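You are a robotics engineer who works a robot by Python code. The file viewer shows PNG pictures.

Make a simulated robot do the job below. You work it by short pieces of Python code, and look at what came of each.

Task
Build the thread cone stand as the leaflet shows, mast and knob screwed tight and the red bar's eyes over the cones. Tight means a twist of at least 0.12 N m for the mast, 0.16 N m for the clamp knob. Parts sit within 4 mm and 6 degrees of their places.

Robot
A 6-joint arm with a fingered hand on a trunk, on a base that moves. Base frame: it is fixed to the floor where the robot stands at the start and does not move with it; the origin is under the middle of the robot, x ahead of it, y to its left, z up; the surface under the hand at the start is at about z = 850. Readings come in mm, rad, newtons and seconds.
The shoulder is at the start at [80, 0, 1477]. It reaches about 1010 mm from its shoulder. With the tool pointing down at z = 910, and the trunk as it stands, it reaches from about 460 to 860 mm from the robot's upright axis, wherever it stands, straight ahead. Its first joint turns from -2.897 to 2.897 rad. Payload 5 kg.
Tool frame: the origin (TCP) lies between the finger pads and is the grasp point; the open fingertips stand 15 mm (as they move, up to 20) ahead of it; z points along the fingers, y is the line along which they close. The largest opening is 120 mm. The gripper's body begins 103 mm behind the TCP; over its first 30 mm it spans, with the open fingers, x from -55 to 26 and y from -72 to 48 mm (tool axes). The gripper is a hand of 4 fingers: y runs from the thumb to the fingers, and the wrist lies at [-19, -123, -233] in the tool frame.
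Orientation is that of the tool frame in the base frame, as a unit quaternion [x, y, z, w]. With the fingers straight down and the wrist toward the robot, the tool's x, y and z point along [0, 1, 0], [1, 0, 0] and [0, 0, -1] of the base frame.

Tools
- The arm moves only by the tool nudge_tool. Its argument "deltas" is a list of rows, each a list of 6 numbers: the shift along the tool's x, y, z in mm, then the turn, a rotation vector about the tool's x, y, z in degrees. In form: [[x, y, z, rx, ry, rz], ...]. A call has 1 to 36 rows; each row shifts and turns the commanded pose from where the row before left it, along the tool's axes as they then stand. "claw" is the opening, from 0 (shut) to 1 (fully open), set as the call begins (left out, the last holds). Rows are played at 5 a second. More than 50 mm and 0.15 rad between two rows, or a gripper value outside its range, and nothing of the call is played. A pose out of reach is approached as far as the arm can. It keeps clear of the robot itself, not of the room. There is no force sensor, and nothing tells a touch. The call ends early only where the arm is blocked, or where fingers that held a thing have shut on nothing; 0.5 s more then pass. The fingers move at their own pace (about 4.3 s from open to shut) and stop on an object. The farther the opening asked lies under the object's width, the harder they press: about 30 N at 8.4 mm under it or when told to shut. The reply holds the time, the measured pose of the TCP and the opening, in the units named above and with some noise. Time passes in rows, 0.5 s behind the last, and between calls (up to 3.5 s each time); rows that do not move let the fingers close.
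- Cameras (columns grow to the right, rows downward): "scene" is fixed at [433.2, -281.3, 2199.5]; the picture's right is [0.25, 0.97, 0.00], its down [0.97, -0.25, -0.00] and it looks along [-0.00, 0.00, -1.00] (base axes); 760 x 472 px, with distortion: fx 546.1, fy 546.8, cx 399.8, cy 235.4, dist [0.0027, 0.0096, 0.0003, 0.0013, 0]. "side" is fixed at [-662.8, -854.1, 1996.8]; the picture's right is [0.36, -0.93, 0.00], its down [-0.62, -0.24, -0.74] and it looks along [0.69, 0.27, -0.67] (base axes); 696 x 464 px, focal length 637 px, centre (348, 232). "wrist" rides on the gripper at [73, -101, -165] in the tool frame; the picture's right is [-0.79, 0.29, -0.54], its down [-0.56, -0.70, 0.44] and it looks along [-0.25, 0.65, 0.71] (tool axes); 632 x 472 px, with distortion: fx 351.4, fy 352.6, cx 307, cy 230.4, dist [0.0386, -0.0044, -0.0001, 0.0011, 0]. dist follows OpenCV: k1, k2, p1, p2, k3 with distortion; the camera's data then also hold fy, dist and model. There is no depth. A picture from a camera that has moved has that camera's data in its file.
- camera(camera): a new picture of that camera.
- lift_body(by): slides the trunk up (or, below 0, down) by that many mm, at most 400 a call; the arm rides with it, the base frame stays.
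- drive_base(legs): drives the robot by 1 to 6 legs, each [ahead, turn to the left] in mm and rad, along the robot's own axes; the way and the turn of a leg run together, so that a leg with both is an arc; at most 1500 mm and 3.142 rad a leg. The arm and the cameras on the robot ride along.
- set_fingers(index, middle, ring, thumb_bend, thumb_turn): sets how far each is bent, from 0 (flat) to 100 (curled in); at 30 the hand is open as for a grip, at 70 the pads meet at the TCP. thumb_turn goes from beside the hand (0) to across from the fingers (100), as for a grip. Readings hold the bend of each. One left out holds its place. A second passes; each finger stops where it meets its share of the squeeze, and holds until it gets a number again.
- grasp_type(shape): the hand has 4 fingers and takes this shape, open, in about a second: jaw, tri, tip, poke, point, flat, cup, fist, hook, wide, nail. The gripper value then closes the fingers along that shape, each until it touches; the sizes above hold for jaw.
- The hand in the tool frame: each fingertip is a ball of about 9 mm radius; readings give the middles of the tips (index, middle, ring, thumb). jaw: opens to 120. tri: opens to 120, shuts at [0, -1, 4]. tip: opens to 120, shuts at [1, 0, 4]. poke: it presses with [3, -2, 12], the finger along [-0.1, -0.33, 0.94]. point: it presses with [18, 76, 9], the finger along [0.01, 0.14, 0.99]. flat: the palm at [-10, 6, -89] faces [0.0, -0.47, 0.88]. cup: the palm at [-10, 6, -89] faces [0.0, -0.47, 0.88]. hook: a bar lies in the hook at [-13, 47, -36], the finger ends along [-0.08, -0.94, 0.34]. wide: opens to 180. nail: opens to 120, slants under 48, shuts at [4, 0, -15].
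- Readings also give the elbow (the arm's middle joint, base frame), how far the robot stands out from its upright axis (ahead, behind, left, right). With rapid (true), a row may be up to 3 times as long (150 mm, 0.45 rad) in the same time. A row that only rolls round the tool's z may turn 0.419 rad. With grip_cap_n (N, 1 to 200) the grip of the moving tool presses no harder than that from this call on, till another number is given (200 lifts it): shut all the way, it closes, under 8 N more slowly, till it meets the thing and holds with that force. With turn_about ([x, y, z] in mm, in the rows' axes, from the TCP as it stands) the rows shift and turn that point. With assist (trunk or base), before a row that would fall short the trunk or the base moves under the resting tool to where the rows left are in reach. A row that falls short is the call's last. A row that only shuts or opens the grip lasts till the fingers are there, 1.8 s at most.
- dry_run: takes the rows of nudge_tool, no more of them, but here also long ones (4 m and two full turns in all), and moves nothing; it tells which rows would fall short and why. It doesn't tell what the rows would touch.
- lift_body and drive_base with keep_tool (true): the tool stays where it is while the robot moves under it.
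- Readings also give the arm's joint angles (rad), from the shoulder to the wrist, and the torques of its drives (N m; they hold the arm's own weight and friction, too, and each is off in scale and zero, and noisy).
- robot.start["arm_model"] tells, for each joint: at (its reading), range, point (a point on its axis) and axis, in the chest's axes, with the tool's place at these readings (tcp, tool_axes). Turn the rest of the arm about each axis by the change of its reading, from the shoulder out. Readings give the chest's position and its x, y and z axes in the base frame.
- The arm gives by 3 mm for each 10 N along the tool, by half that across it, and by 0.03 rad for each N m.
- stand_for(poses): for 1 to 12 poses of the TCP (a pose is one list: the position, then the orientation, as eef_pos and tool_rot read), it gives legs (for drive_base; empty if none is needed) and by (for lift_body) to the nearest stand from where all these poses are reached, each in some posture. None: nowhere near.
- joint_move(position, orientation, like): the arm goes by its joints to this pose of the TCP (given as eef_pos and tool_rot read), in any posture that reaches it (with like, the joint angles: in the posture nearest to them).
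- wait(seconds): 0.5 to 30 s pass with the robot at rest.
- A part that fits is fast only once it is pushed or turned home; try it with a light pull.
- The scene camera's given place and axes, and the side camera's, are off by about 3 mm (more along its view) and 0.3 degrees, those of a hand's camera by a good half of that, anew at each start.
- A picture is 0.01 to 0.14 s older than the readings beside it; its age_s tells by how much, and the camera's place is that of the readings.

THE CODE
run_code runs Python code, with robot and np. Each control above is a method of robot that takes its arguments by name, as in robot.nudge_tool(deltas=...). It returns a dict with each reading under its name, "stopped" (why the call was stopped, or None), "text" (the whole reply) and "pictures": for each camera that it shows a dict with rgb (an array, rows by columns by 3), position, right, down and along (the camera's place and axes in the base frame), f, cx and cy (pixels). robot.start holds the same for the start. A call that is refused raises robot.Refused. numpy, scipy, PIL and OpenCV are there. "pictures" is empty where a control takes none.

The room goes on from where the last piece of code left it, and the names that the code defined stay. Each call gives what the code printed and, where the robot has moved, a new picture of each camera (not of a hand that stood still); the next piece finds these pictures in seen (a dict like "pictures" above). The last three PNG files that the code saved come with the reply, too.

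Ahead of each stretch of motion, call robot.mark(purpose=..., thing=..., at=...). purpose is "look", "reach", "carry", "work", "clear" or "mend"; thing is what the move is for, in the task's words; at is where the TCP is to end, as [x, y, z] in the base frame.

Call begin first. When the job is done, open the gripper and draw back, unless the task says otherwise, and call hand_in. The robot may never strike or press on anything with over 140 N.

Request:
begin()

```text
The code runs in /workdir/runs/start0.
clock: 0.0
eef_pos: [521.3, -289.5, 1105.2]
tool_rot: [0.707, 0.707, 0.001, 0.0]
gripper_width: 119.9
shape: jaw
bend: [30.0, 30.0, 30.0, 30.0, 97.0]
fingertips: [[8.1, 68.1, 4.2], [-14.4, 69.3, 4.4], [-35.5, 69.2, -0.3], [-0.3, -68.3, 1.9]]
joint angles: [0.771, 0.377, 0.0, 2.026, 0.456, -1.876, -0.515]
joint torques: [-0.57, 18.82, -0.92, 8.78, 0.26, 1.17, -0.09]
elbow: [210.9, -130.2, 1112.8]
trunk travel left (down, up): [-756.0, 84.0]
robot x, y, heading: [3.5, -1.0, 0.004]
stands out: [612.0, 296.0, 338.0, 362.0]
chest position: [-0.3, -0.2, 1476.3]
chest axes: [[1.0, 0.0, -0.0001], [0.0, 1.0, 0.0001], [0.0001, -0.0001, 1.0]]
at 0 s; pictures: scene, wrist, side
```

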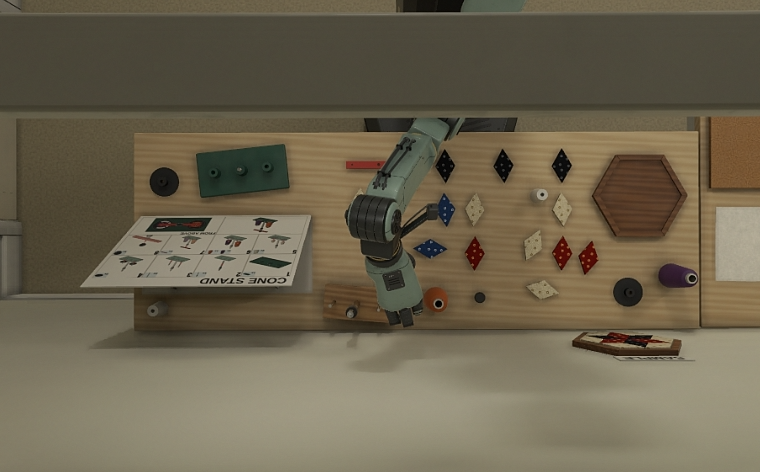

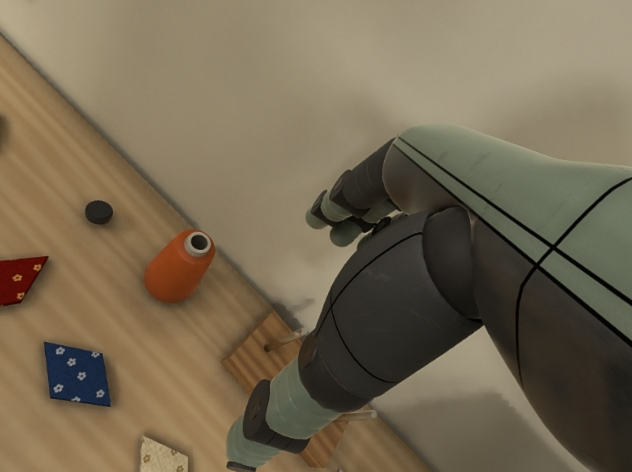

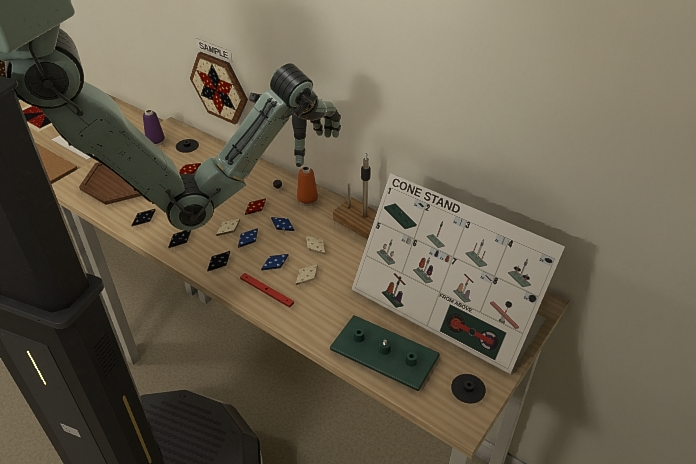

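```python
from PIL import Image
import cv2
print(robot.start.keys())
print(robot.start['arm_model'])
for k,v in robot.start['pictures'].items():
    print(k,{a:b for a,b in v.items() if a!='rgb'})
P=robot.start['pictures']
def crop(p,box,s,name):
    im=Image.fromarray(p['rgb'] if isinstance(p,dict) else p).crop(box)
    im=im.resize((int(im.width*s),int(im.height*s)),Image.LANCZOS); im.save(name)
crop(P['side'],(340,165,580,385),5,'a.png')
im=Image.fromarray(P['scene']['rgb']).crop((70,200,320,300)).rotate(180); im.resize((1500,600),Image.LANCZOS).save('b.png')
crop(P['side'],(220,130,400,330),6,'c.png')
```

```text
dict_keys(['stopped', 'text', 'clock', 'eef_pos', 'tool_rot', 'gripper_width', 'shape', 'bend', 'fingertips', 'joint angles', 'joint torques', 'elbow', 'trunk travel left (down, up)', 'robot x, y, heading', 'stands out', 'chest position', 'chest axes', 'pictures', 'arm_model'])
{'at': [0.77231, 0.37751, 0.0, 2.02615, 0.45605, -1.8764, -0.5147], 'range': [[-2.86234, 2.86234], [-1.15192, 2.16421], [0.0, 0.0], [0.03491, 2.56563], [-2.86234, 2.86234], [-2.00713, 2.00713], [-3.00197, 3.00197]], 'point': [[79.9, 0.2, 105.1], [79.9, 0.2, 0.1], [112.2, -31.3, -113.5], [213.2, -129.7, -364.1], [286.1, -200.7, -309.7], [397.5, -309.2, -138.7], [439.6, -309.2, -194.6]], 'axis': [[0.0001, -0.0001, -1.0], [-0.6977, -0.7164, 0.0], [0.0, 0.0, 0.0], [-0.6977, -0.7164, 0.0], [0.4819, -0.4694, 0.7399], [-0.393, -0.8705, -0.2962], [0.6019, 0.0, -0.7986]], 'slides': [False, False, False, False, False, False, False], 'tcp': [520.4, -289.8, -371.6], 'tool_axes': [[-0.0002, 1.0, -0.0001], [1.0, 0.0002, 0.0001], [0.0001, -0.0001, -1.0]]}
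scene {'position': array([ 433.2, -281.3, 2199.5]), 'right': array([0.2542, 0.9671, 0.0013]), 'down': array([ 0.9671, -0.2542, -0.0044]), 'along': array([-0.004 ,  0.0024, -1.    ]), 'f': 546.1, 'cx': 399.8, 'cy': 235.4, 'fy': 546.8, 'dist': array([0.0027, 0.0096, 0.0003, 0.0013, 0.    ]), 'model': 'radial', 'age_s': 0.042}
wrist {'position': array([ 420.2, -218.1, 1268.3]), 'right': array([ 0.2893, -0.7894,  0.5413]), 'down': array([-0.7008, -0.5599, -0.4421]), 'along': array([ 0.6521, -0.2513, -0.7152]), 'f': 351.4, 'cx': 307.0, 'cy': 230.4, 'fy': 352.6, 'dist': array([ 0.0386, -0.0044, -0.0001,  0.0011,  0.    ]), 'model': 'radial', 'age_s': 0.048}
side {'position': array([-662.8, -854.1, 1996.8]), 'right': array([ 0.365, -0.931,  0.   ]), 'down': array([-0.621 , -0.2434, -0.745 ]), 'along': array([ 0.6937,  0.2719, -0.667 ]), 'f': 637.4, 'cx': 348.0, 'cy': 232.0, 'age_s': 0.052}
at 0 s; pictures: a.png, b.png, c.png
```

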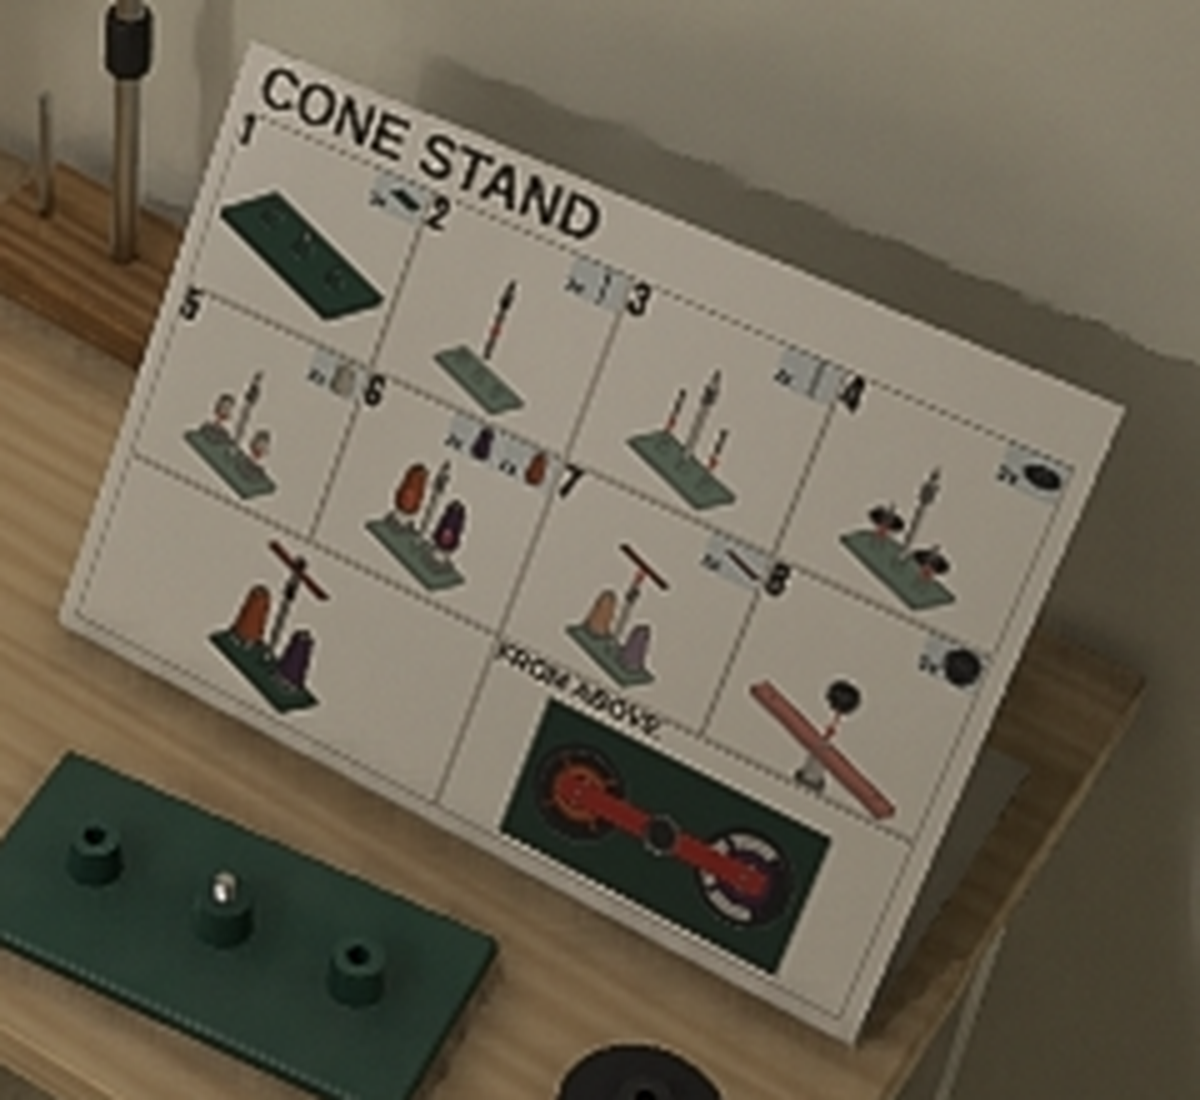

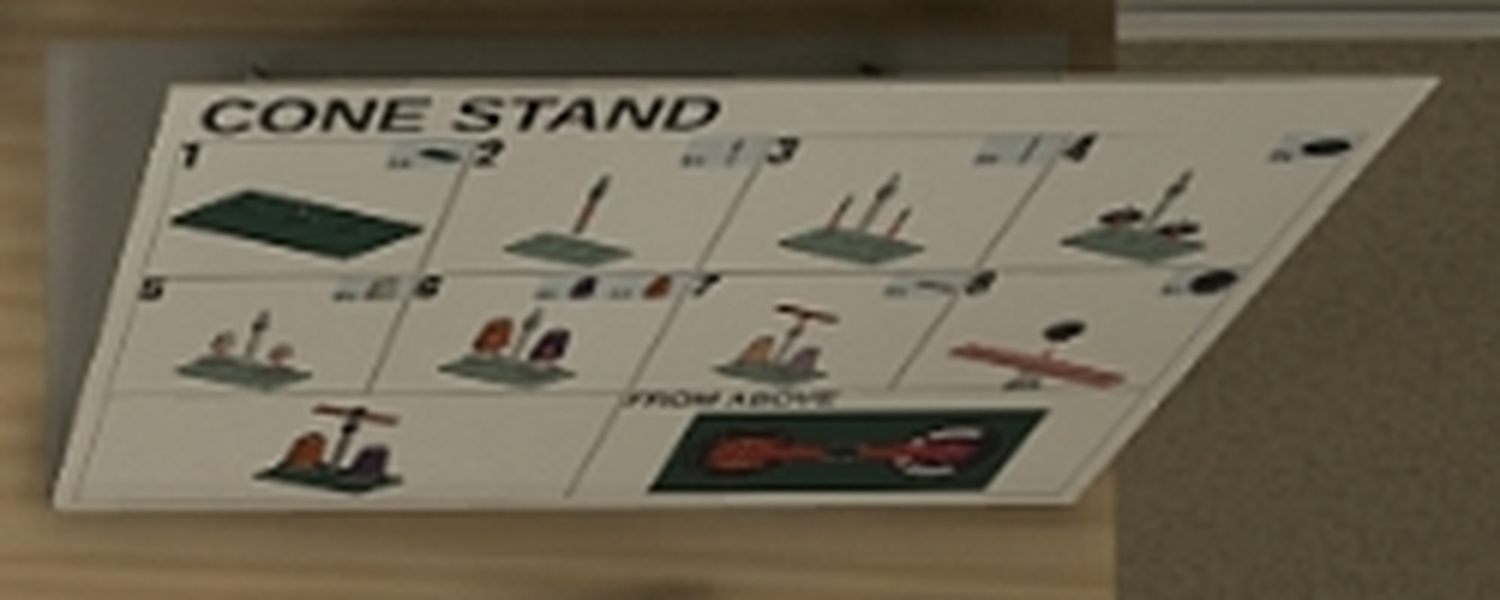

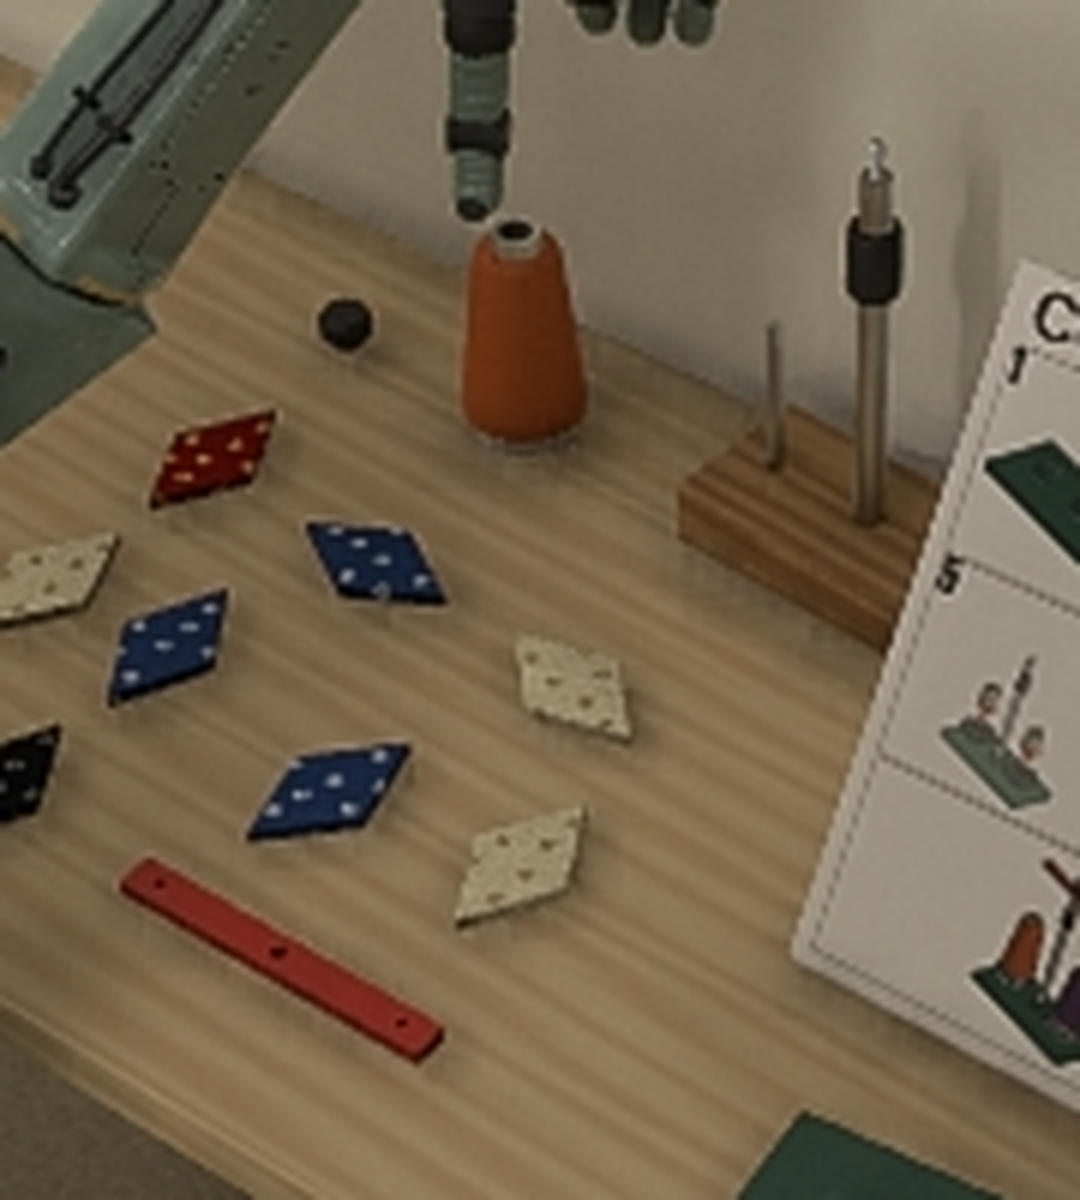

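```python
def avg(cam,n=8):
    ps=[robot.camera(camera=cam)['pictures'][cam] for _ in range(n)]
    p=dict(ps[-1]); p['rgb']=np.clip(np.mean([q['rgb'].astype(float) for q in ps],0)+0.5,0,255).astype(np.uint8)
    for k in ('position','right','down','along'):
        p[k]=np.mean([q[k] for q in ps],0)
    return p
import time
t=time.time()
S0=avg('scene',10); D0=avg('side',10); W0=avg('wrist',6)
print(time.time()-t)
from PIL import ImageDraw
def gcrop(p,box,s,name,step=10,gain=1.0,pts=None):
    a=p['rgb'] if isinstance(p,dict) else p
    a=np.clip(255*(a/255.)**(1/gain),0,255).astype(np.uint8)
    im=Image.fromarray(a).crop(box)
    im=im.resize((int(im.width*s),int(im.height*s)),Image.BICUBIC)
    d=ImageDraw.Draw(im)
    for x in range((box[0]+step-1)//step*step,box[2],step):
        X=(x+0.5-box[0])*s; d.line([(X,0),(X,8)],fill=(255,255,0)); d.text((X+2,8),str(x),fill=(255,255,0))
        for y in range((box[1]+step-1)//step*step,box[3],step):
            Y=(y+0.5-box[1])*s; d.point([(X,Y),(X+1,Y),(X,Y+1),(X-1,Y),(X,Y-1)],fill=(0,255,255))
    for y in range((box[1]+step-1)//step*step,box[3],step):
        Y=(y+0.5-box[1])*s; d.line([(0,Y),(8,Y)],fill=(255,255,0)); d.text((10,Y-4),str(y),fill=(255,255,0))
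    if pts is not None:
        for (u,v) in pts:
            X=(u+0.5-box[0])*s;Y=(v+0.5-box[1])*s
            d.ellipse([X-1.2,Y-1.2,X+1.2,Y+1.2],fill=(255,0,255))
    im.save(name)
gcrop(S0,(130,125,320,335),6,'a.png',gain=1.4)
gcrop(S0,(310,125,510,335),6,'b.png',gain=1.4)
gcrop(S0,(510,125,720,335),6,'c.png',gain=1.4)
```

```text
11.07248330116272
at 0 s; pictures: a.png, b.png, c.png
```

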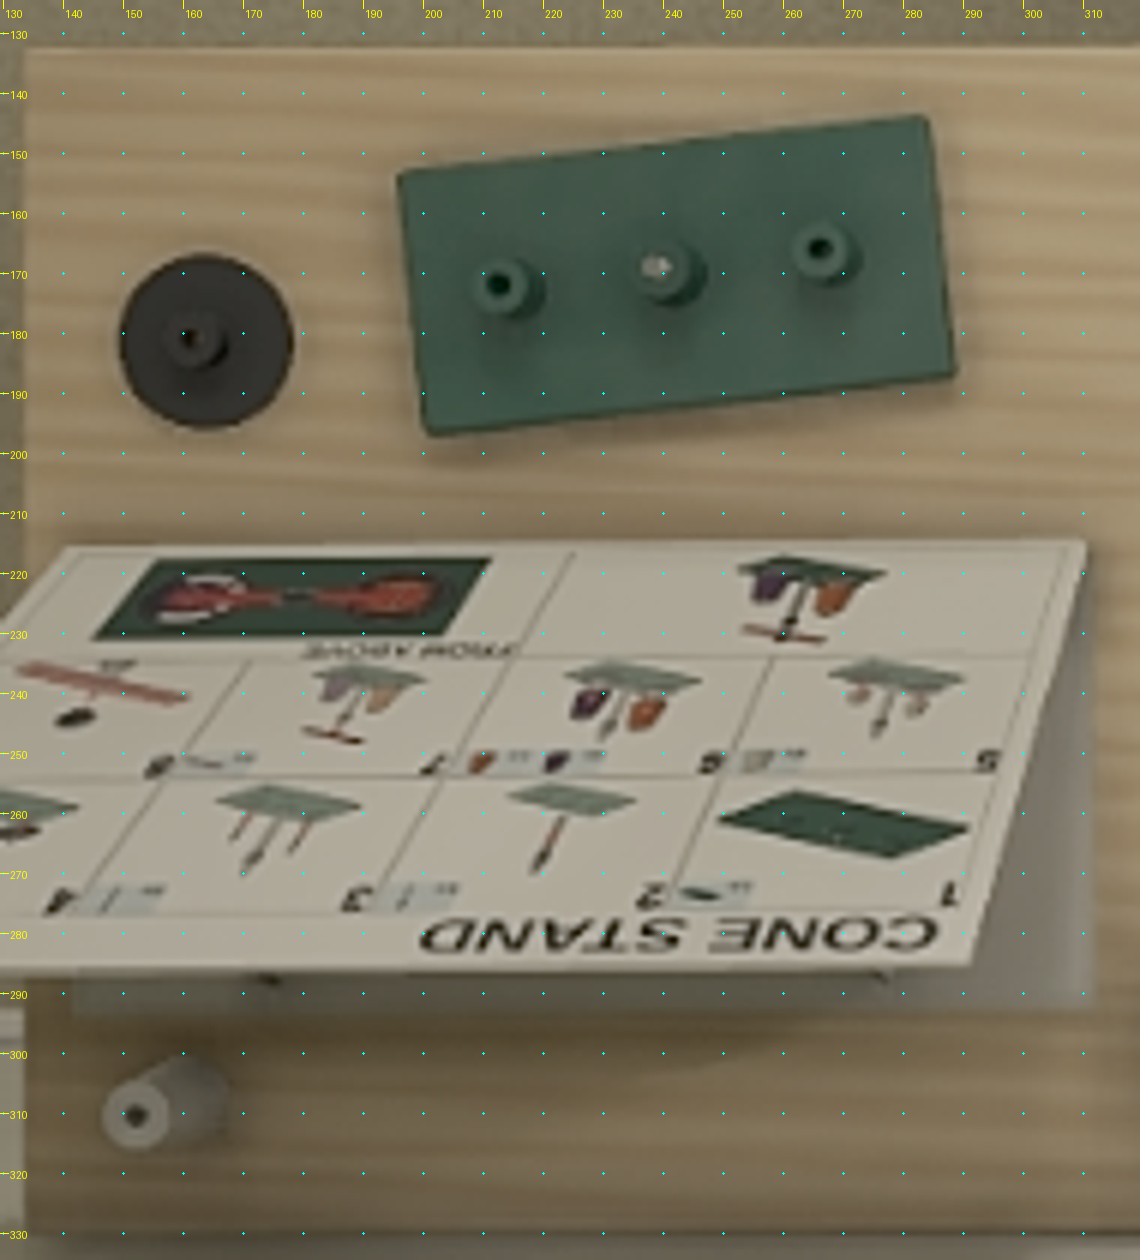

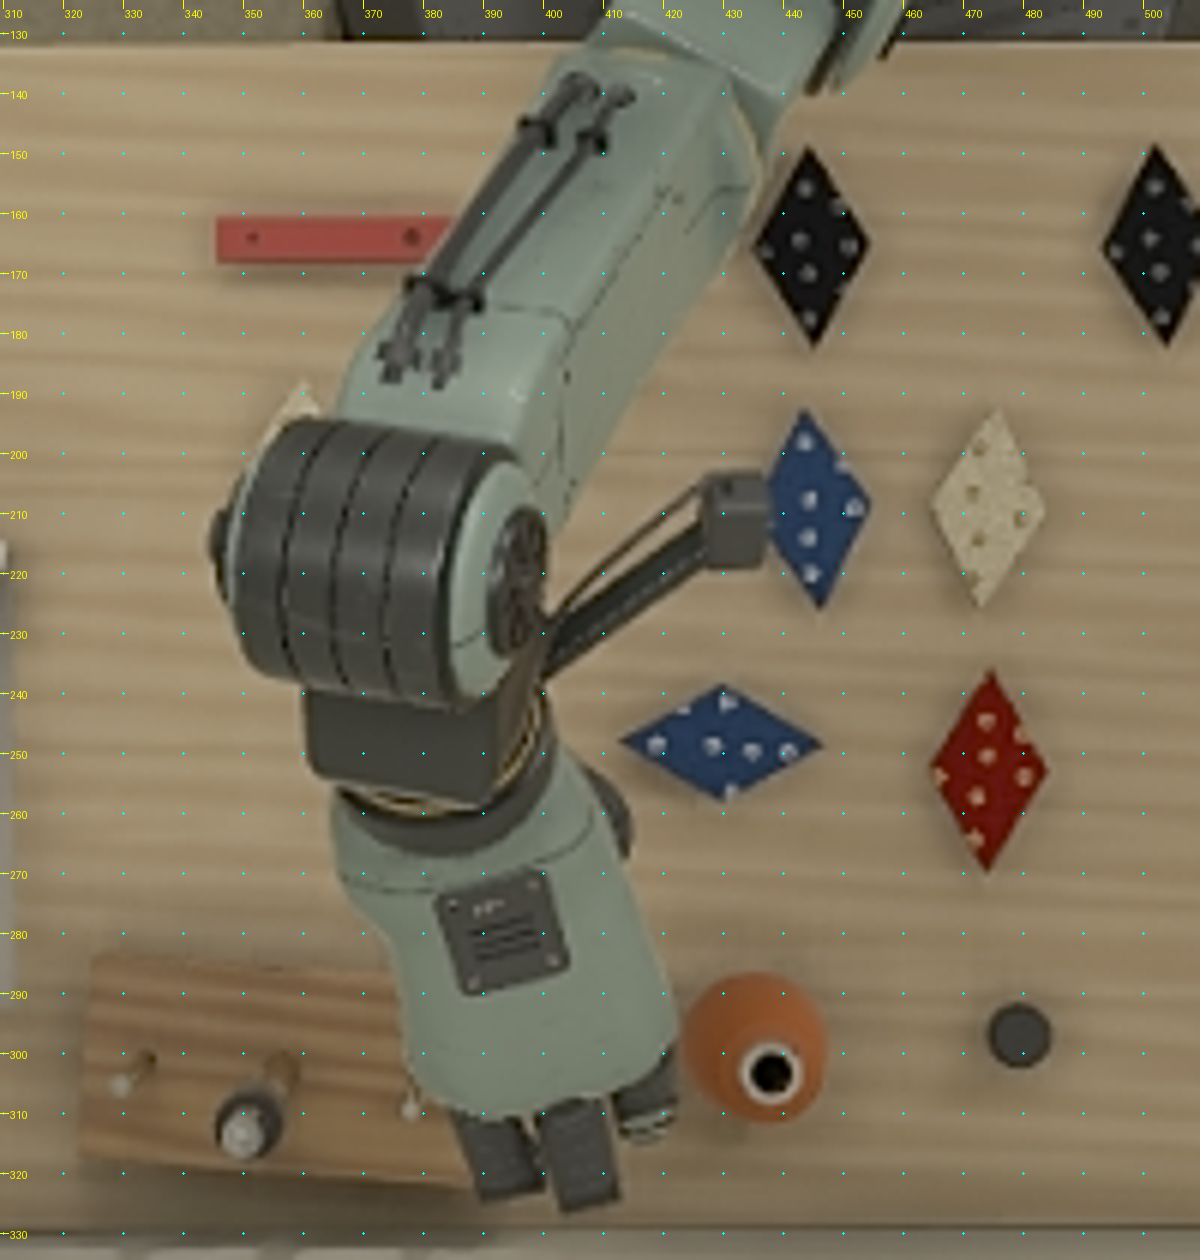

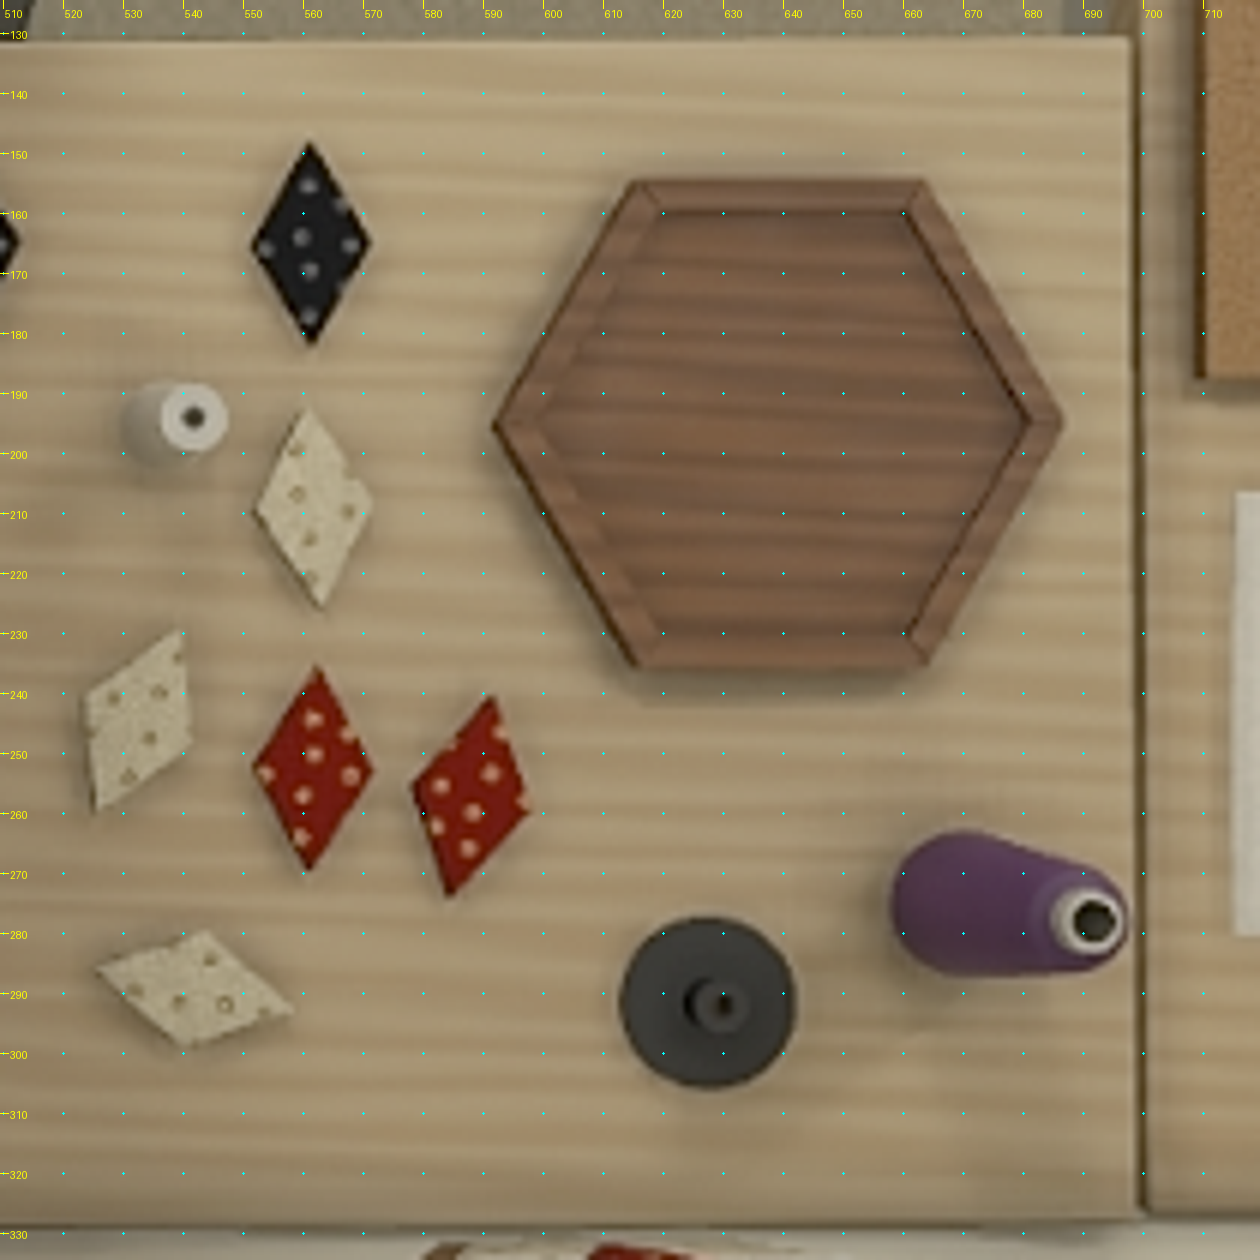

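```python
gcrop(D0,(320,300,500,420),7,'a.png',gain=1.6)
gcrop(D0,(260,140,390,260),9,'b.png',gain=1.6)
gcrop(W0,(70,180,400,472),4,'c.png',gain=1.6,step=20)
```

```text
at 0 s; pictures: a.png, b.png, c.png
```

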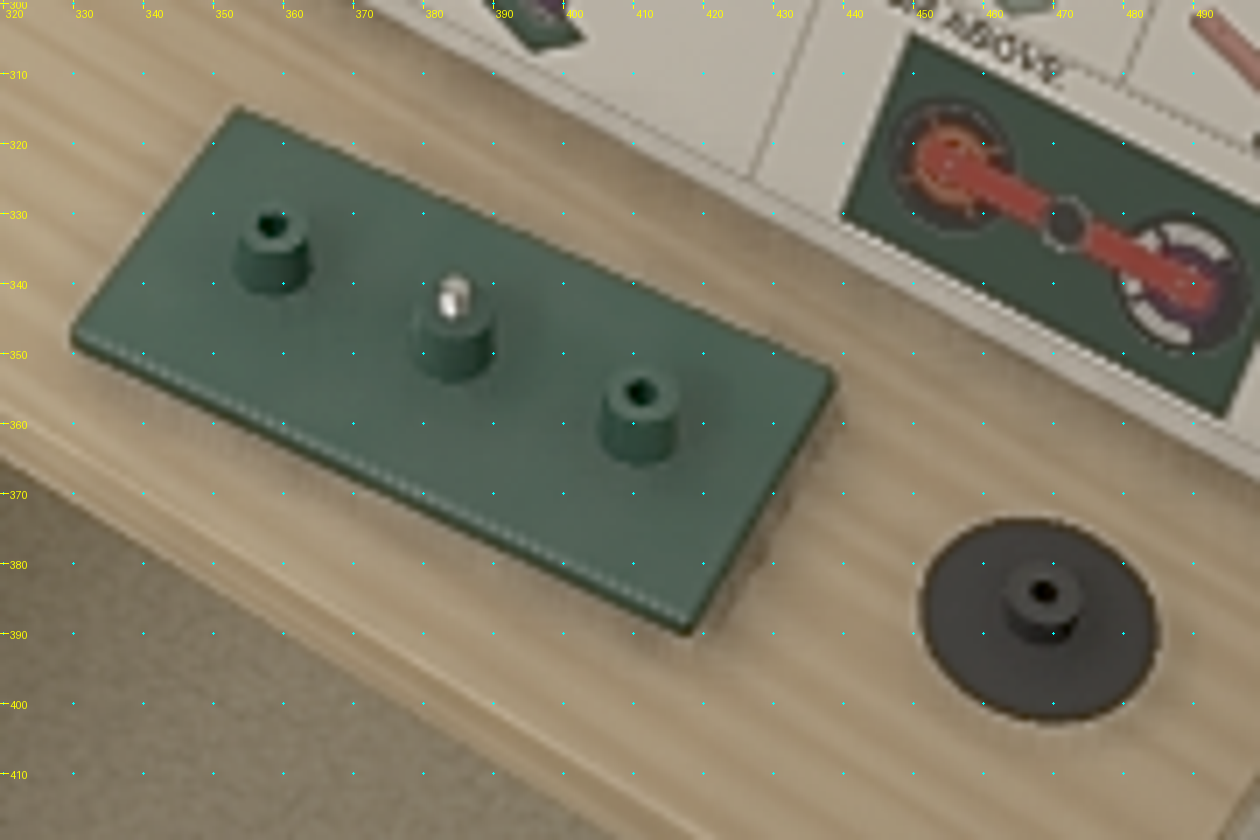

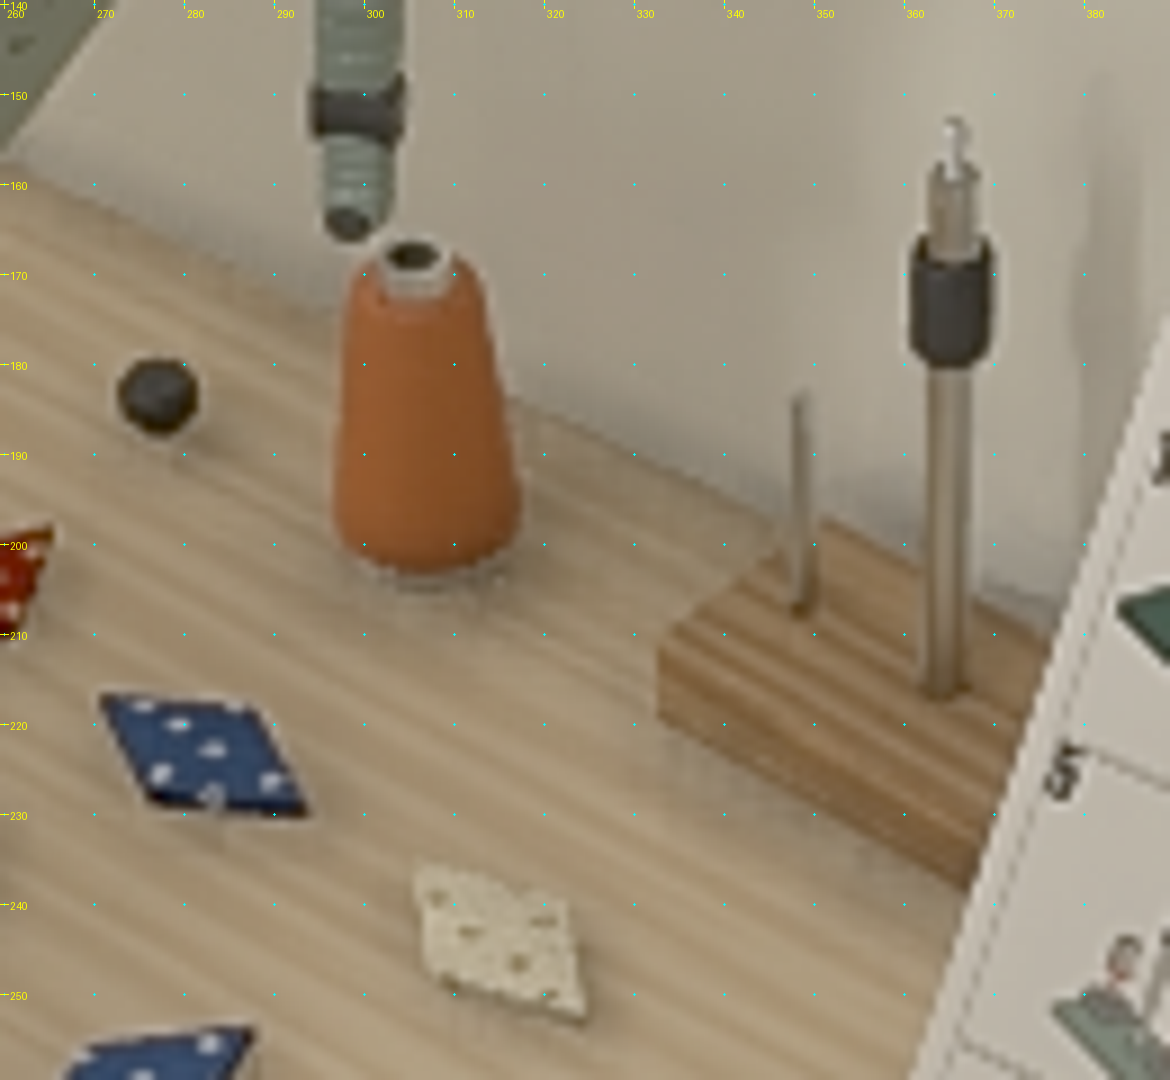

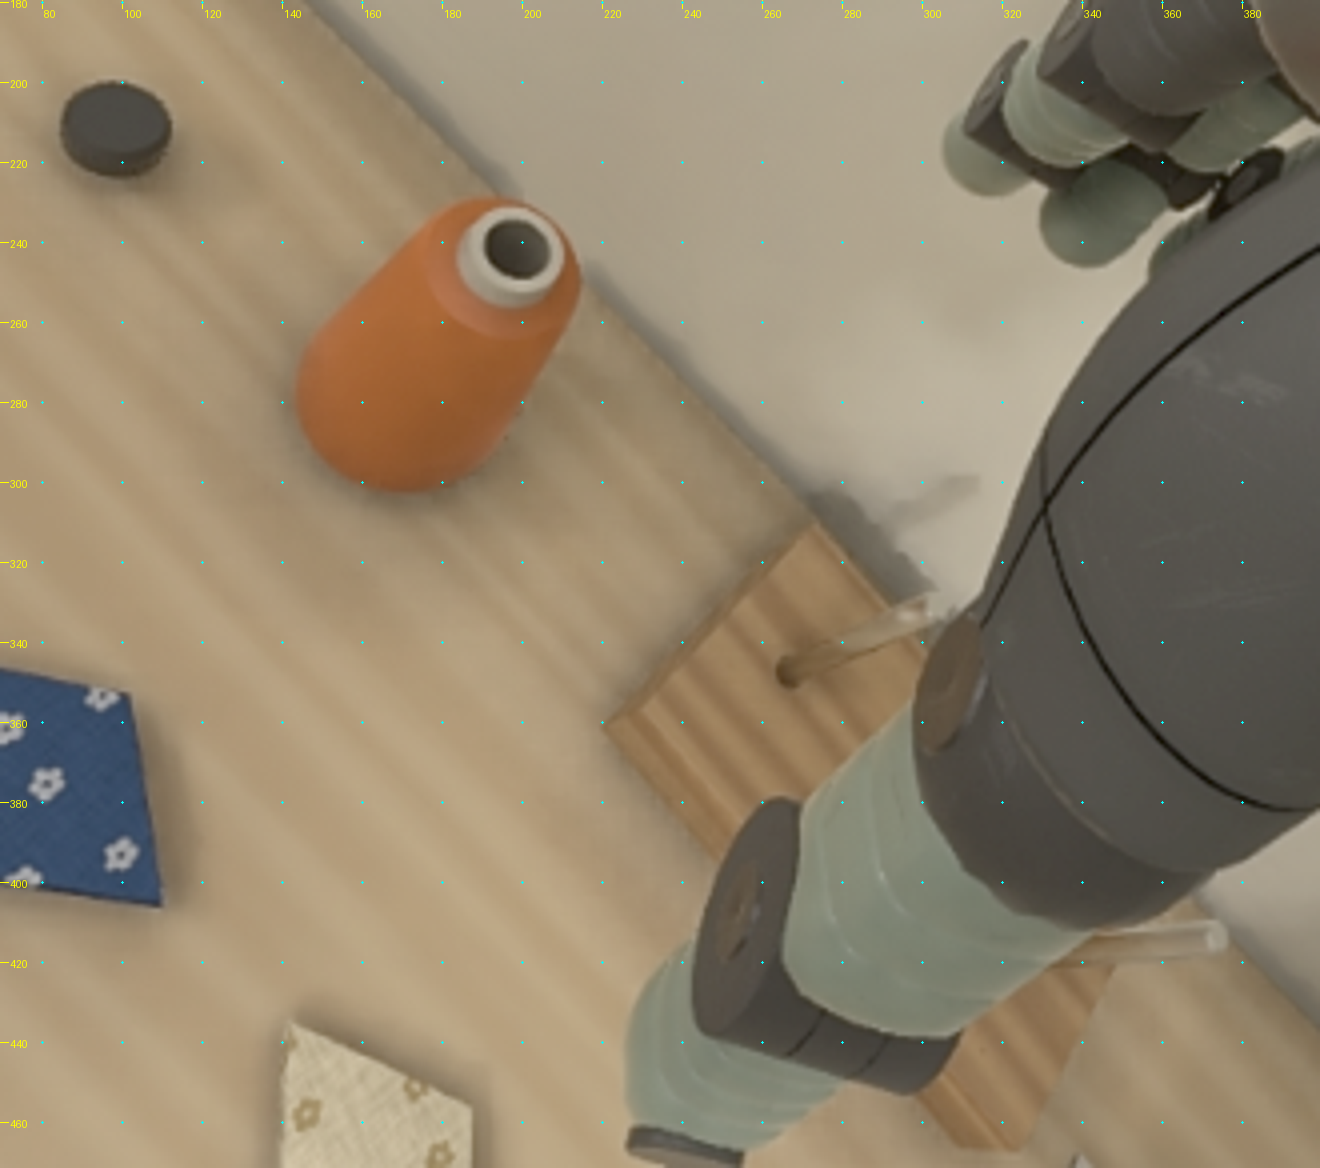

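```python
from scipy.spatial.transform import Rotation as Rot, Slerp
from scipy.optimize import least_squares
np.set_printoptions(precision=3,suppress=True,linewidth=160)
def camR(p):
    M=np.array([p['right'],p['down'],p['along']],float); U,_,V=np.linalg.svd(M); return U@V
def Kd(p):
    K=np.array([[p['f'],0,p['cx']],[0,p.get('fy',p['f']),p['cy']],[0,0,1.]]); d=np.array(p.get('dist',np.zeros(5)),float); return K,d
def proj(p,X):
    X=np.atleast_2d(np.array(X,float)); K,d=Kd(p); c=(X-p['position'])@camR(p).T
    x=c[:,0]/c[:,2]; y=c[:,1]/c[:,2]; r2=x*x+y*y; k=1+d[0]*r2+d[1]*r2*r2+d[4]*r2**3
    xd=x*k+2*d[2]*x*y+d[3]*(r2+2*x*x); yd=y*k+d[2]*(r2+2*y*y)+2*d[3]*x*y
    return np.squeeze(np.c_[K[0,0]*xd+K[0,2],K[1,1]*yd+K[1,2]])
def ray(p,uv):
    K,d=Kd(p); n=cv2.undistortPoints(np.array([[uv]],float),K,d)[0,0]
    v=camR(p).T@np.array([n[0],n[1],1.]); return np.array(p['position'],float),v/np.linalg.norm(v)
def onz(p,uv,z):
    o,v=ray(p,uv); return o+v*(z-o[2])/v[2]
def tri(*obs):
    A=np.zeros((3,3));b=np.zeros(3)
    for p,uv in obs:
        o,v=ray(p,uv); M=np.eye(3)-np.outer(v,v); A+=M; b+=M@o
    X=np.linalg.solve(A,b)
    return X,[np.round(proj(p,X)-uv,2) for p,uv in obs]
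def px(box,s,X,Y): return (box[0]+X/s-0.5, box[1]+Y/s-0.5)
sa=lambda X,Y:px((130,125),6,X,Y); sb=lambda X,Y:px((310,125),6,X,Y); sc=lambda X,Y:px((510,125),6,X,Y)
da=lambda X,Y:px((320,300),7,X,Y); db=lambda X,Y:px((260,140),9,X,Y); wc=lambda X,Y:px((70,180),4,X,Y)
dc=lambda X,Y:px((220,130),6,X,Y); dl=lambda X,Y:px((340,165),5,X,Y)
F={
'sockL':dict(s=sa(820,248),d=da(272,225)),
'sockR':dict(s=sa(499,284),d=da(641,391)),
'stud':dict(s=sa(652,266),d=da(454,286)),
'c1':dict(s=sa(927,114),d=da(70,329)),
'c2':dict(s=sa(953,375),d=da(237,105)),
'c3':dict(s=sa(425,437),d=da(836,371)),
'c4':dict(s=sa(396,173),d=da(688,622)),
'disc1':dict(s=sa(191,338),d=da(1043,592)),
'orange':dict(s=sb(772,1073),d=db(411,256),w=wc(516,248)),
'knob':dict(s=sb(1020,1035),d=db(158,387),w=wc(116,122)),
'pinL':dict(s=sb(411,1109),d=db(800,397),w=wc(925,603)),
'pinR':dict(s=sb(120,1085),w=wc(1215,937)),
'masttop':dict(s=sb(240,1138),d=db(953,122)),
'blue1':dict(s=sb(825,745),d=db(98,694)),
'blue2':dict(s=sb(617,741),d=db(309,808),w=wc(162,905)),
'blue3':dict(s=sb(724,802),d=db(254,704),w=wc(130,693)),
'barmid':dict(s=sb(412,237),d=dc(278,951)),
'bareye':dict(s=sb(252,238),d=dc(401,1022)),
'leafTL':dict(s=sa(971,966),d=dl(251,40)),
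'leafBL':dict(s=sa(1087,541),d=dl(60,622)),
'leafBR':dict(s=sa(66,547),d=dl(853,1043)),
'leafTR':dict(s=(79.5,286.8),d=dl(1126,407)),
}
C={'s':S0,'d':D0,'w':W0}
for k,o in F.items():
    print(k,*tri(*[(C[c],uv) for c,uv in o.items()]))
for n,uv,z in [('tab',(133.5,132.5),850),('tab',(698,130.5),850),('tab',(699,327),850),('tab',(134,330),850),('hold1 top',sa(135,1115),895),('hold1 bot',sa(188,1095),850),('hold2 top',sc(194,417),895),('hold2 bot',sc(161,425),850),('disc2',sc(708,1002),853),('purple',sc(1092,921),960)]:
    print(n,onz(S0,uv,z))
```

```text
sockL [ 185.882 -545.694  893.015] [array([-0.09,  0.08]), array([-0.13,  0.02])]
sockR [ 167.022 -673.315  892.402] [array([-0.06,  0.05]), array([-0.08,  0.01])]
stud [ 177.308 -609.581  901.978] [array([ 0.09, -0.07]), array([ 0.13, -0.02])]
c1 [ 140.342 -494.731  870.928] [array([-0.21,  0.18]), array([-0.3 ,  0.03])]
c2 [ 245.39 -510.96  871.61] [array([-0.13,  0.11]), array([-0.17,  0.02])]
c3 [ 214.5   -724.508  869.125] [array([ 0.13, -0.1 ]), array([ 0.18, -0.04])]
c4 [ 108.069 -708.359  870.287] [array([ 0.17, -0.13]), array([ 0.24, -0.04])]
disc1 [ 152.941 -803.992  875.483] [array([ 0.04, -0.03]), array([ 0.06, -0.01])]
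orange [ 598.881 -231.533  973.439] [array([1.17, 0.37]), array([-1.14,  0.35]), array([4.89, 2.44])]
knob [ 620.992 -128.629  881.172] [array([0.62, 0.12]), array([-1.04, -0.13]), array([3.84, 2.21])]
pinL [ 580.034 -364.703  967.887] [array([1.87, 1.01]), array([-1.17,  1.26]), array([5.67, 2.4 ])]
pinR [ 544.08  -471.54   959.167] [array([0.97, 1.14]), array([0.59, 3.78])]
masttop [ 557.495 -419.213 1097.188] [array([-0.85,  0.74]), array([-0.9 ,  0.16])]
blue1 [ 488.423 -175.703  871.758] [array([-0.11,  0.11]), array([-0.14,  0.01])]
blue2 [ 468.096 -252.887  866.614] [array([1.65, 0.71]), array([-0.89,  0.25]), array([4.67, 4.  ])]
blue3 [ 502.419 -218.609  869.859] [array([1.06, 0.64]), array([-0.93,  0.05]), array([3.56, 3.17])]
barmid [ 246.71  -284.919  871.613] [array([ 0.01, -0.01]), array([ 0.02, -0.  ])]
bareye [ 230.442 -347.57   871.415] [array([ 0.09, -0.08]), array([ 0.13, -0.01])]
leafTL [ 470.373 -511.504 1123.233] [array([-0.42,  0.35]), array([-0.45,  0.09])]
leafBL [ 323.785 -476.114  866.268] [array([-0.1 ,  0.08]), array([-0.13,  0.02])]
leafBR [ 220.181 -879.337  864.681] [array([-0.11,  0.07]), array([-0.14,  0.03])]
leafTR [ 366.497 -916.893 1121.266] [array([-0.68,  0.4 ]), array([-0.67,  0.24])]
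tab [  14.663 -850.483  850.   ]
tab [364.618 498.593 850.   ]
tab [832.788 376.766 850.   ]
tab [ 486.364 -971.979  850.   ]
hold1 top [ 450.244 -895.736  895.   ]
hold1 bot [ 448.443 -893.804  850.   ]
hold2 top [418.698  74.88  895.   ]
hold2 bot [417.93   73.205 850.   ]
disc2 [703.529 228.549 853.   ]
purple [689.077 335.39  960.   ]
at 0 s; pictures: none, as the robot has not moved
```

```python
rs=[robot.camera(camera='wrist') for _ in range(12)]
print(rs[0]['text']); print(rs[0].keys())
for k in ['eef_pos','tool_rot','joint angles','joint torques','chest position','robot x, y, heading','gripper_width']:
    if k in rs[0]:
        a=np.array([r[k] for r in rs],float); print(k,a.mean(0),a.std(0)*1000)
for k in ['position','right','down','along']:
    a=np.array([r['pictures']['wrist'][k] for r in rs]); print(k,a.mean(0),a.std(0)*1000)
print([m for m in dir(robot) if not m.startswith('_')])
r=robot.dry_run(deltas=[[0,0,0,0,0,0]]); print(r)
```

```text
taken
dict_keys(['stopped', 'text', 'taken', 'pictures'])
position [ 420.2 -218.1 1268.3] [0. 0. 0.]
right [ 0.289 -0.789  0.541] [0. 0. 0.]
down [-0.701 -0.56  -0.442] [0. 0. 0.]
along [ 0.652 -0.251 -0.715] [0. 0. 0.]
['Refused', 'start']
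{'stopped': None, 'text': 'every row is in reach\nfingertips at the last pose, as now bent (base frame): [[589.0, -282.0, 1101.0], [590.0, -304.0, 1100.0], [590.0, -326.0, 1105.0], [452.0, -290.0, 1103.0]]', 'every row is in reach': '', 'fingertips at the last pose, as now bent (base frame)': [[589.0, -282.0, 1101.0], [590.0, -304.0, 1100.0], [590.0, -326.0, 1105.0], [452.0, -290.0, 1103.0]], 'pictures': {}}
at 0 s; pictures: scene, wrist, side
```

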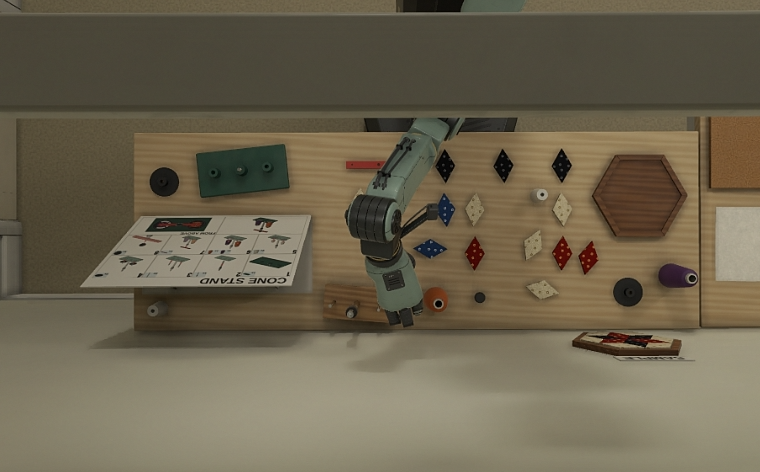

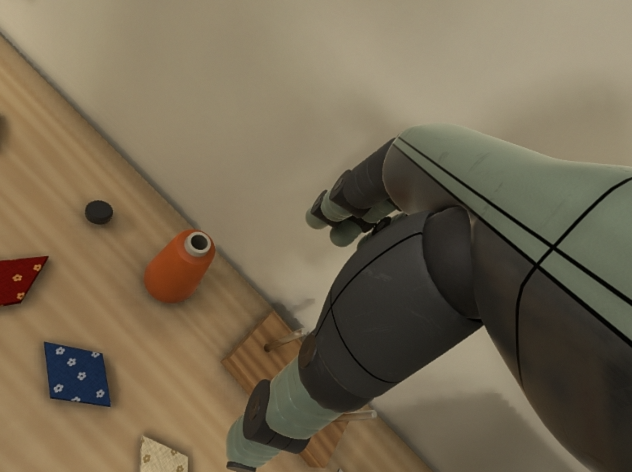

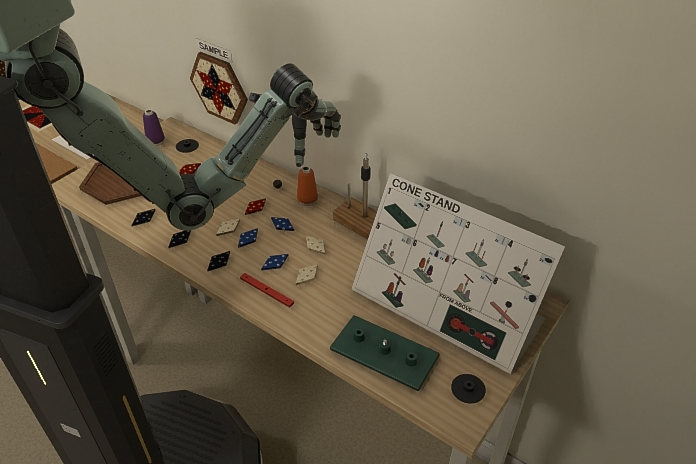

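```python
AM=robot.start['arm_model']
q0=np.array(AM['at']); JP=np.array(AM['point']); JA=np.array(AM['axis']); JR=np.array(AM['range'])
for i in range(7):
    if i!=2: JA[i]/=np.linalg.norm(JA[i])
T0p=np.array(AM['tcp']); T0R=np.array(AM['tool_axes']).T
U_,_,V_=np.linalg.svd(T0R); T0R=U_@V_
def fk(q,full=False):
    R=np.eye(3); t=np.zeros(3); pts=[]; axs=[]
    for i in range(7):
        pts.append(R@JP[i]+t); axs.append(R@JA[i])
        if i==2: continue
        Ri=Rot.from_rotvec(JA[i]*(q[i]-q0[i])).as_matrix()
        t=R@(JP[i]-Ri@JP[i])+t; R=R@Ri
    if full: return R@T0p+t,R@T0R,np.array(pts),np.array(axs)
    return R@T0p+t,R@T0R
IDX=[0,1,3,4,5,6]
def ik(p,R,chest,head=0.,seed=None):
    Rc=Rot.from_euler('z',head).as_matrix(); pl=Rc.T@(np.array(p,float)-chest); Rl=Rc.T@R
    # analytic seed for first three
    w=pl+Rl@(T0R.T@(JP[5]-T0p)); s=JP[1]; d=w-s
    L1=np.linalg.norm(JP[3]-JP[1]); L2=np.linalg.norm(JP[5]-JP[3]); D=np.linalg.norm(d)
    if D>L1+L2-0.5: return None,None
    def ang(v): return np.arctan2(np.hypot(v[0],v[1]),-v[2])
    a10=ang(JP[3]-JP[1]); a20=ang(JP[5]-JP[3])
    bend=np.pi-np.arccos((L1*L1+L2*L2-D*D)/(2*L1*L2)); a1=ang(d)-np.arccos((L1*L1+D*D-L2*L2)/(2*L1*D))
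    q=q0.copy(); d0=JP[5]-s
    q[0]=q0[0]-(np.arctan2(d[1],d[0])-np.arctan2(d0[1],d0[0])); q[1]=q0[1]+a1-a10; q[3]=q0[3]+bend-(a20-a10)
    _,Rq,pts,axs=fk(q,True)
    h=Rl@(T0R.T@JA[6]); f=axs[4]
    q[5]=-np.arccos(np.clip(f@h,-1,1))
    n=np.cross(h,f); n/=np.linalg.norm(n)
    q[4]+=np.arctan2(np.cross(axs[5],n)@f,axs[5]@n)
    _,Rq,pts,axs=fk(q,True)
    q[6]+=Rot.from_matrix(Rl@Rq.T).as_rotvec()@axs[6]
    q[[4,6]]=(q[[4,6]]+np.pi)%(2*np.pi)-np.pi
    pp,Rq,pts,axs=fk(q,True)
    return q,pts@Rc.T+chest
def margin(q): return np.minimum(q-JR[:,0],JR[:,1]-q)[IDX]
def Rdown(yaw,tilt=0.,roll=0.):
    # yaw: heading (deg) of the tool's y; tilt about tool x; roll about tool y
    return Rot.from_euler('z',yaw,degrees=True).as_matrix()@np.array([[0,1,0],[1,0,0],[0,0,-1.]])@Rot.from_euler('x',tilt,degrees=True).as_matrix()@Rot.from_euler('y',roll,degrees=True).as_matrix()
CH=np.array([0,0,1476.6])
q,pts=ik([177,-610,1050],Rdown(-120),CH); print(q,fk(q)[0]+CH,fk(q)[1]-Rdown(-120))
def yawrange(p,chest,head=0.,m=0.05,tilt=0):
    ok=[]
    for y in range(-270,181,5):
        q,pts=ik(p,Rdown(y,tilt),np.array(chest,float),head)
        ok.append((y,q is not None and margin(q).min()>m))
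    out=[];st=None
    for y,o in ok:
        if o and st is None: st=y
        if not o and st is not None: out.append((st,y-5)); st=None
    if st is not None: out.append((st,180))
    return out
for n,p in [('mast',[555,-419,1035]),('mast up',[555,-419,1120]),('mast on',[177,-610,1065]),('knob on',[177,-610,1125]),('pinL',[578,-364,945]),('pinR',[544,-471,945]),('sockL',[186,-546,960]),('sockR',[167,-673,960]),('sockL low',[186,-546,900]),('sockL hi',[186,-546,1100]),('disc1',[153,-804,868]),('disc2',[703,228,868]),('hold2',[418,74,890]),('purple',[689,335,940]),('bar',[247,-285,865]),('bar up',[247,-285,1000]),('knob',[621,-128,870]),('orange',[599,-231,940])]:
    print(n,[ (z,yawrange(p,[0,0,z])) for z in (1560,1477,1400)])
def rect(p,z,x0,x1,y0,y1,res=1.):
    xs=np.arange(x1,x0,-res); ys=np.arange(y1,y0,-res); Y,X=np.meshgrid(ys,xs)
    uv=proj(p,np.c_[X.ravel(),Y.ravel(),np.full(X.size,z)]).astype(np.float32)
    return cv2.remap(p['rgb'],uv[:,0].reshape(X.shape),uv[:,1].reshape(X.shape),cv2.INTER_CUBIC)
Image.fromarray(np.hstack([rect(p,862,330,700,-400,-50,0.6) for p in (S0,D0,W0)])).save('a.png')
```

```text
[ 1.291  0.445  0.     1.717 -0.45  -1.669  0.644] [ 176.984 -610.002 1050.008] [[ 0.  0. -0.]
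 [ 0. -0. -0.]
 [ 0.  0.  0.]]
mast [(1560, [(-160, 60)]), (1477, [(-130, 80)]), (1400, [(-110, 35)])]
mast up [(1560, [(-130, 80)]), (1477, [(-105, 35)]), (1400, [(-80, 10)])]
mast on [(1560, [(-180, 35), (180, 180)]), (1477, [(-155, 5)]), (1400, [(-135, -15)])]
knob on [(1560, [(-160, 15)]), (1477, [(-140, -10)]), (1400, [(-110, -40)])]
pinL [(1560, [(-140, 50)]), (1477, [(-165, 75)]), (1400, [(-270, -270), (-120, 70), (90, 90)])]
pinR [(1560, [(-130, 20)]), (1477, [(-150, 40)]), (1400, [(-165, 55)])]
sockL [(1560, [(-225, 50), (135, 180)]), (1477, [(-170, 20)]), (1400, [(-150, -5)])]
sockR [(1560, [(-165, -20)]), (1477, [(-180, 0), (180, 180)]), (1400, [(-195, 10), (165, 180)])]
sockL low [(1560, [(-200, 25), (160, 180)]), (1477, [(-235, -230), (-190, 60), (125, 130), (170, 180)]), (1400, [(-165, 15)])]
sockL hi [(1560, [(-155, 5)]), (1477, [(-130, -20)]), (1400, [])]
disc1 [(1560, []), (1477, []), (1400, [(-105, -80)])]
disc2 [(1560, [(-40, 60)]), (1477, [(-65, 85)]), (1400, [(-270, -255), (-85, 105)])]
hold2 [(1560, [(-270, -235), (-95, 125)]), (1477, [(-270, -265), (-70, 95)]), (1400, [(-55, 80)])]
purple [(1560, [(-40, 80)]), (1477, [(-270, -260), (-60, 100)]), (1400, [(-270, -250), (-70, 110)])]
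bar [(1560, [(-175, 60)]), (1477, [(-145, 30)]), (1400, [(-130, 10)])]
bar up [(1560, [(-135, 15)]), (1477, [(-115, -5)]), (1400, [])]
knob [(1560, [(-120, 80)]), (1477, [(-270, -250), (-155, 110)]), (1400, [(-270, -265), (-105, 95)])]
orange [(1560, [(-155, 85)]), (1477, [(-270, -260), (-245, -235), (-120, 100), (115, 125)]), (1400, [(-100, 60)])]
at 0 s; pictures: a.png
```

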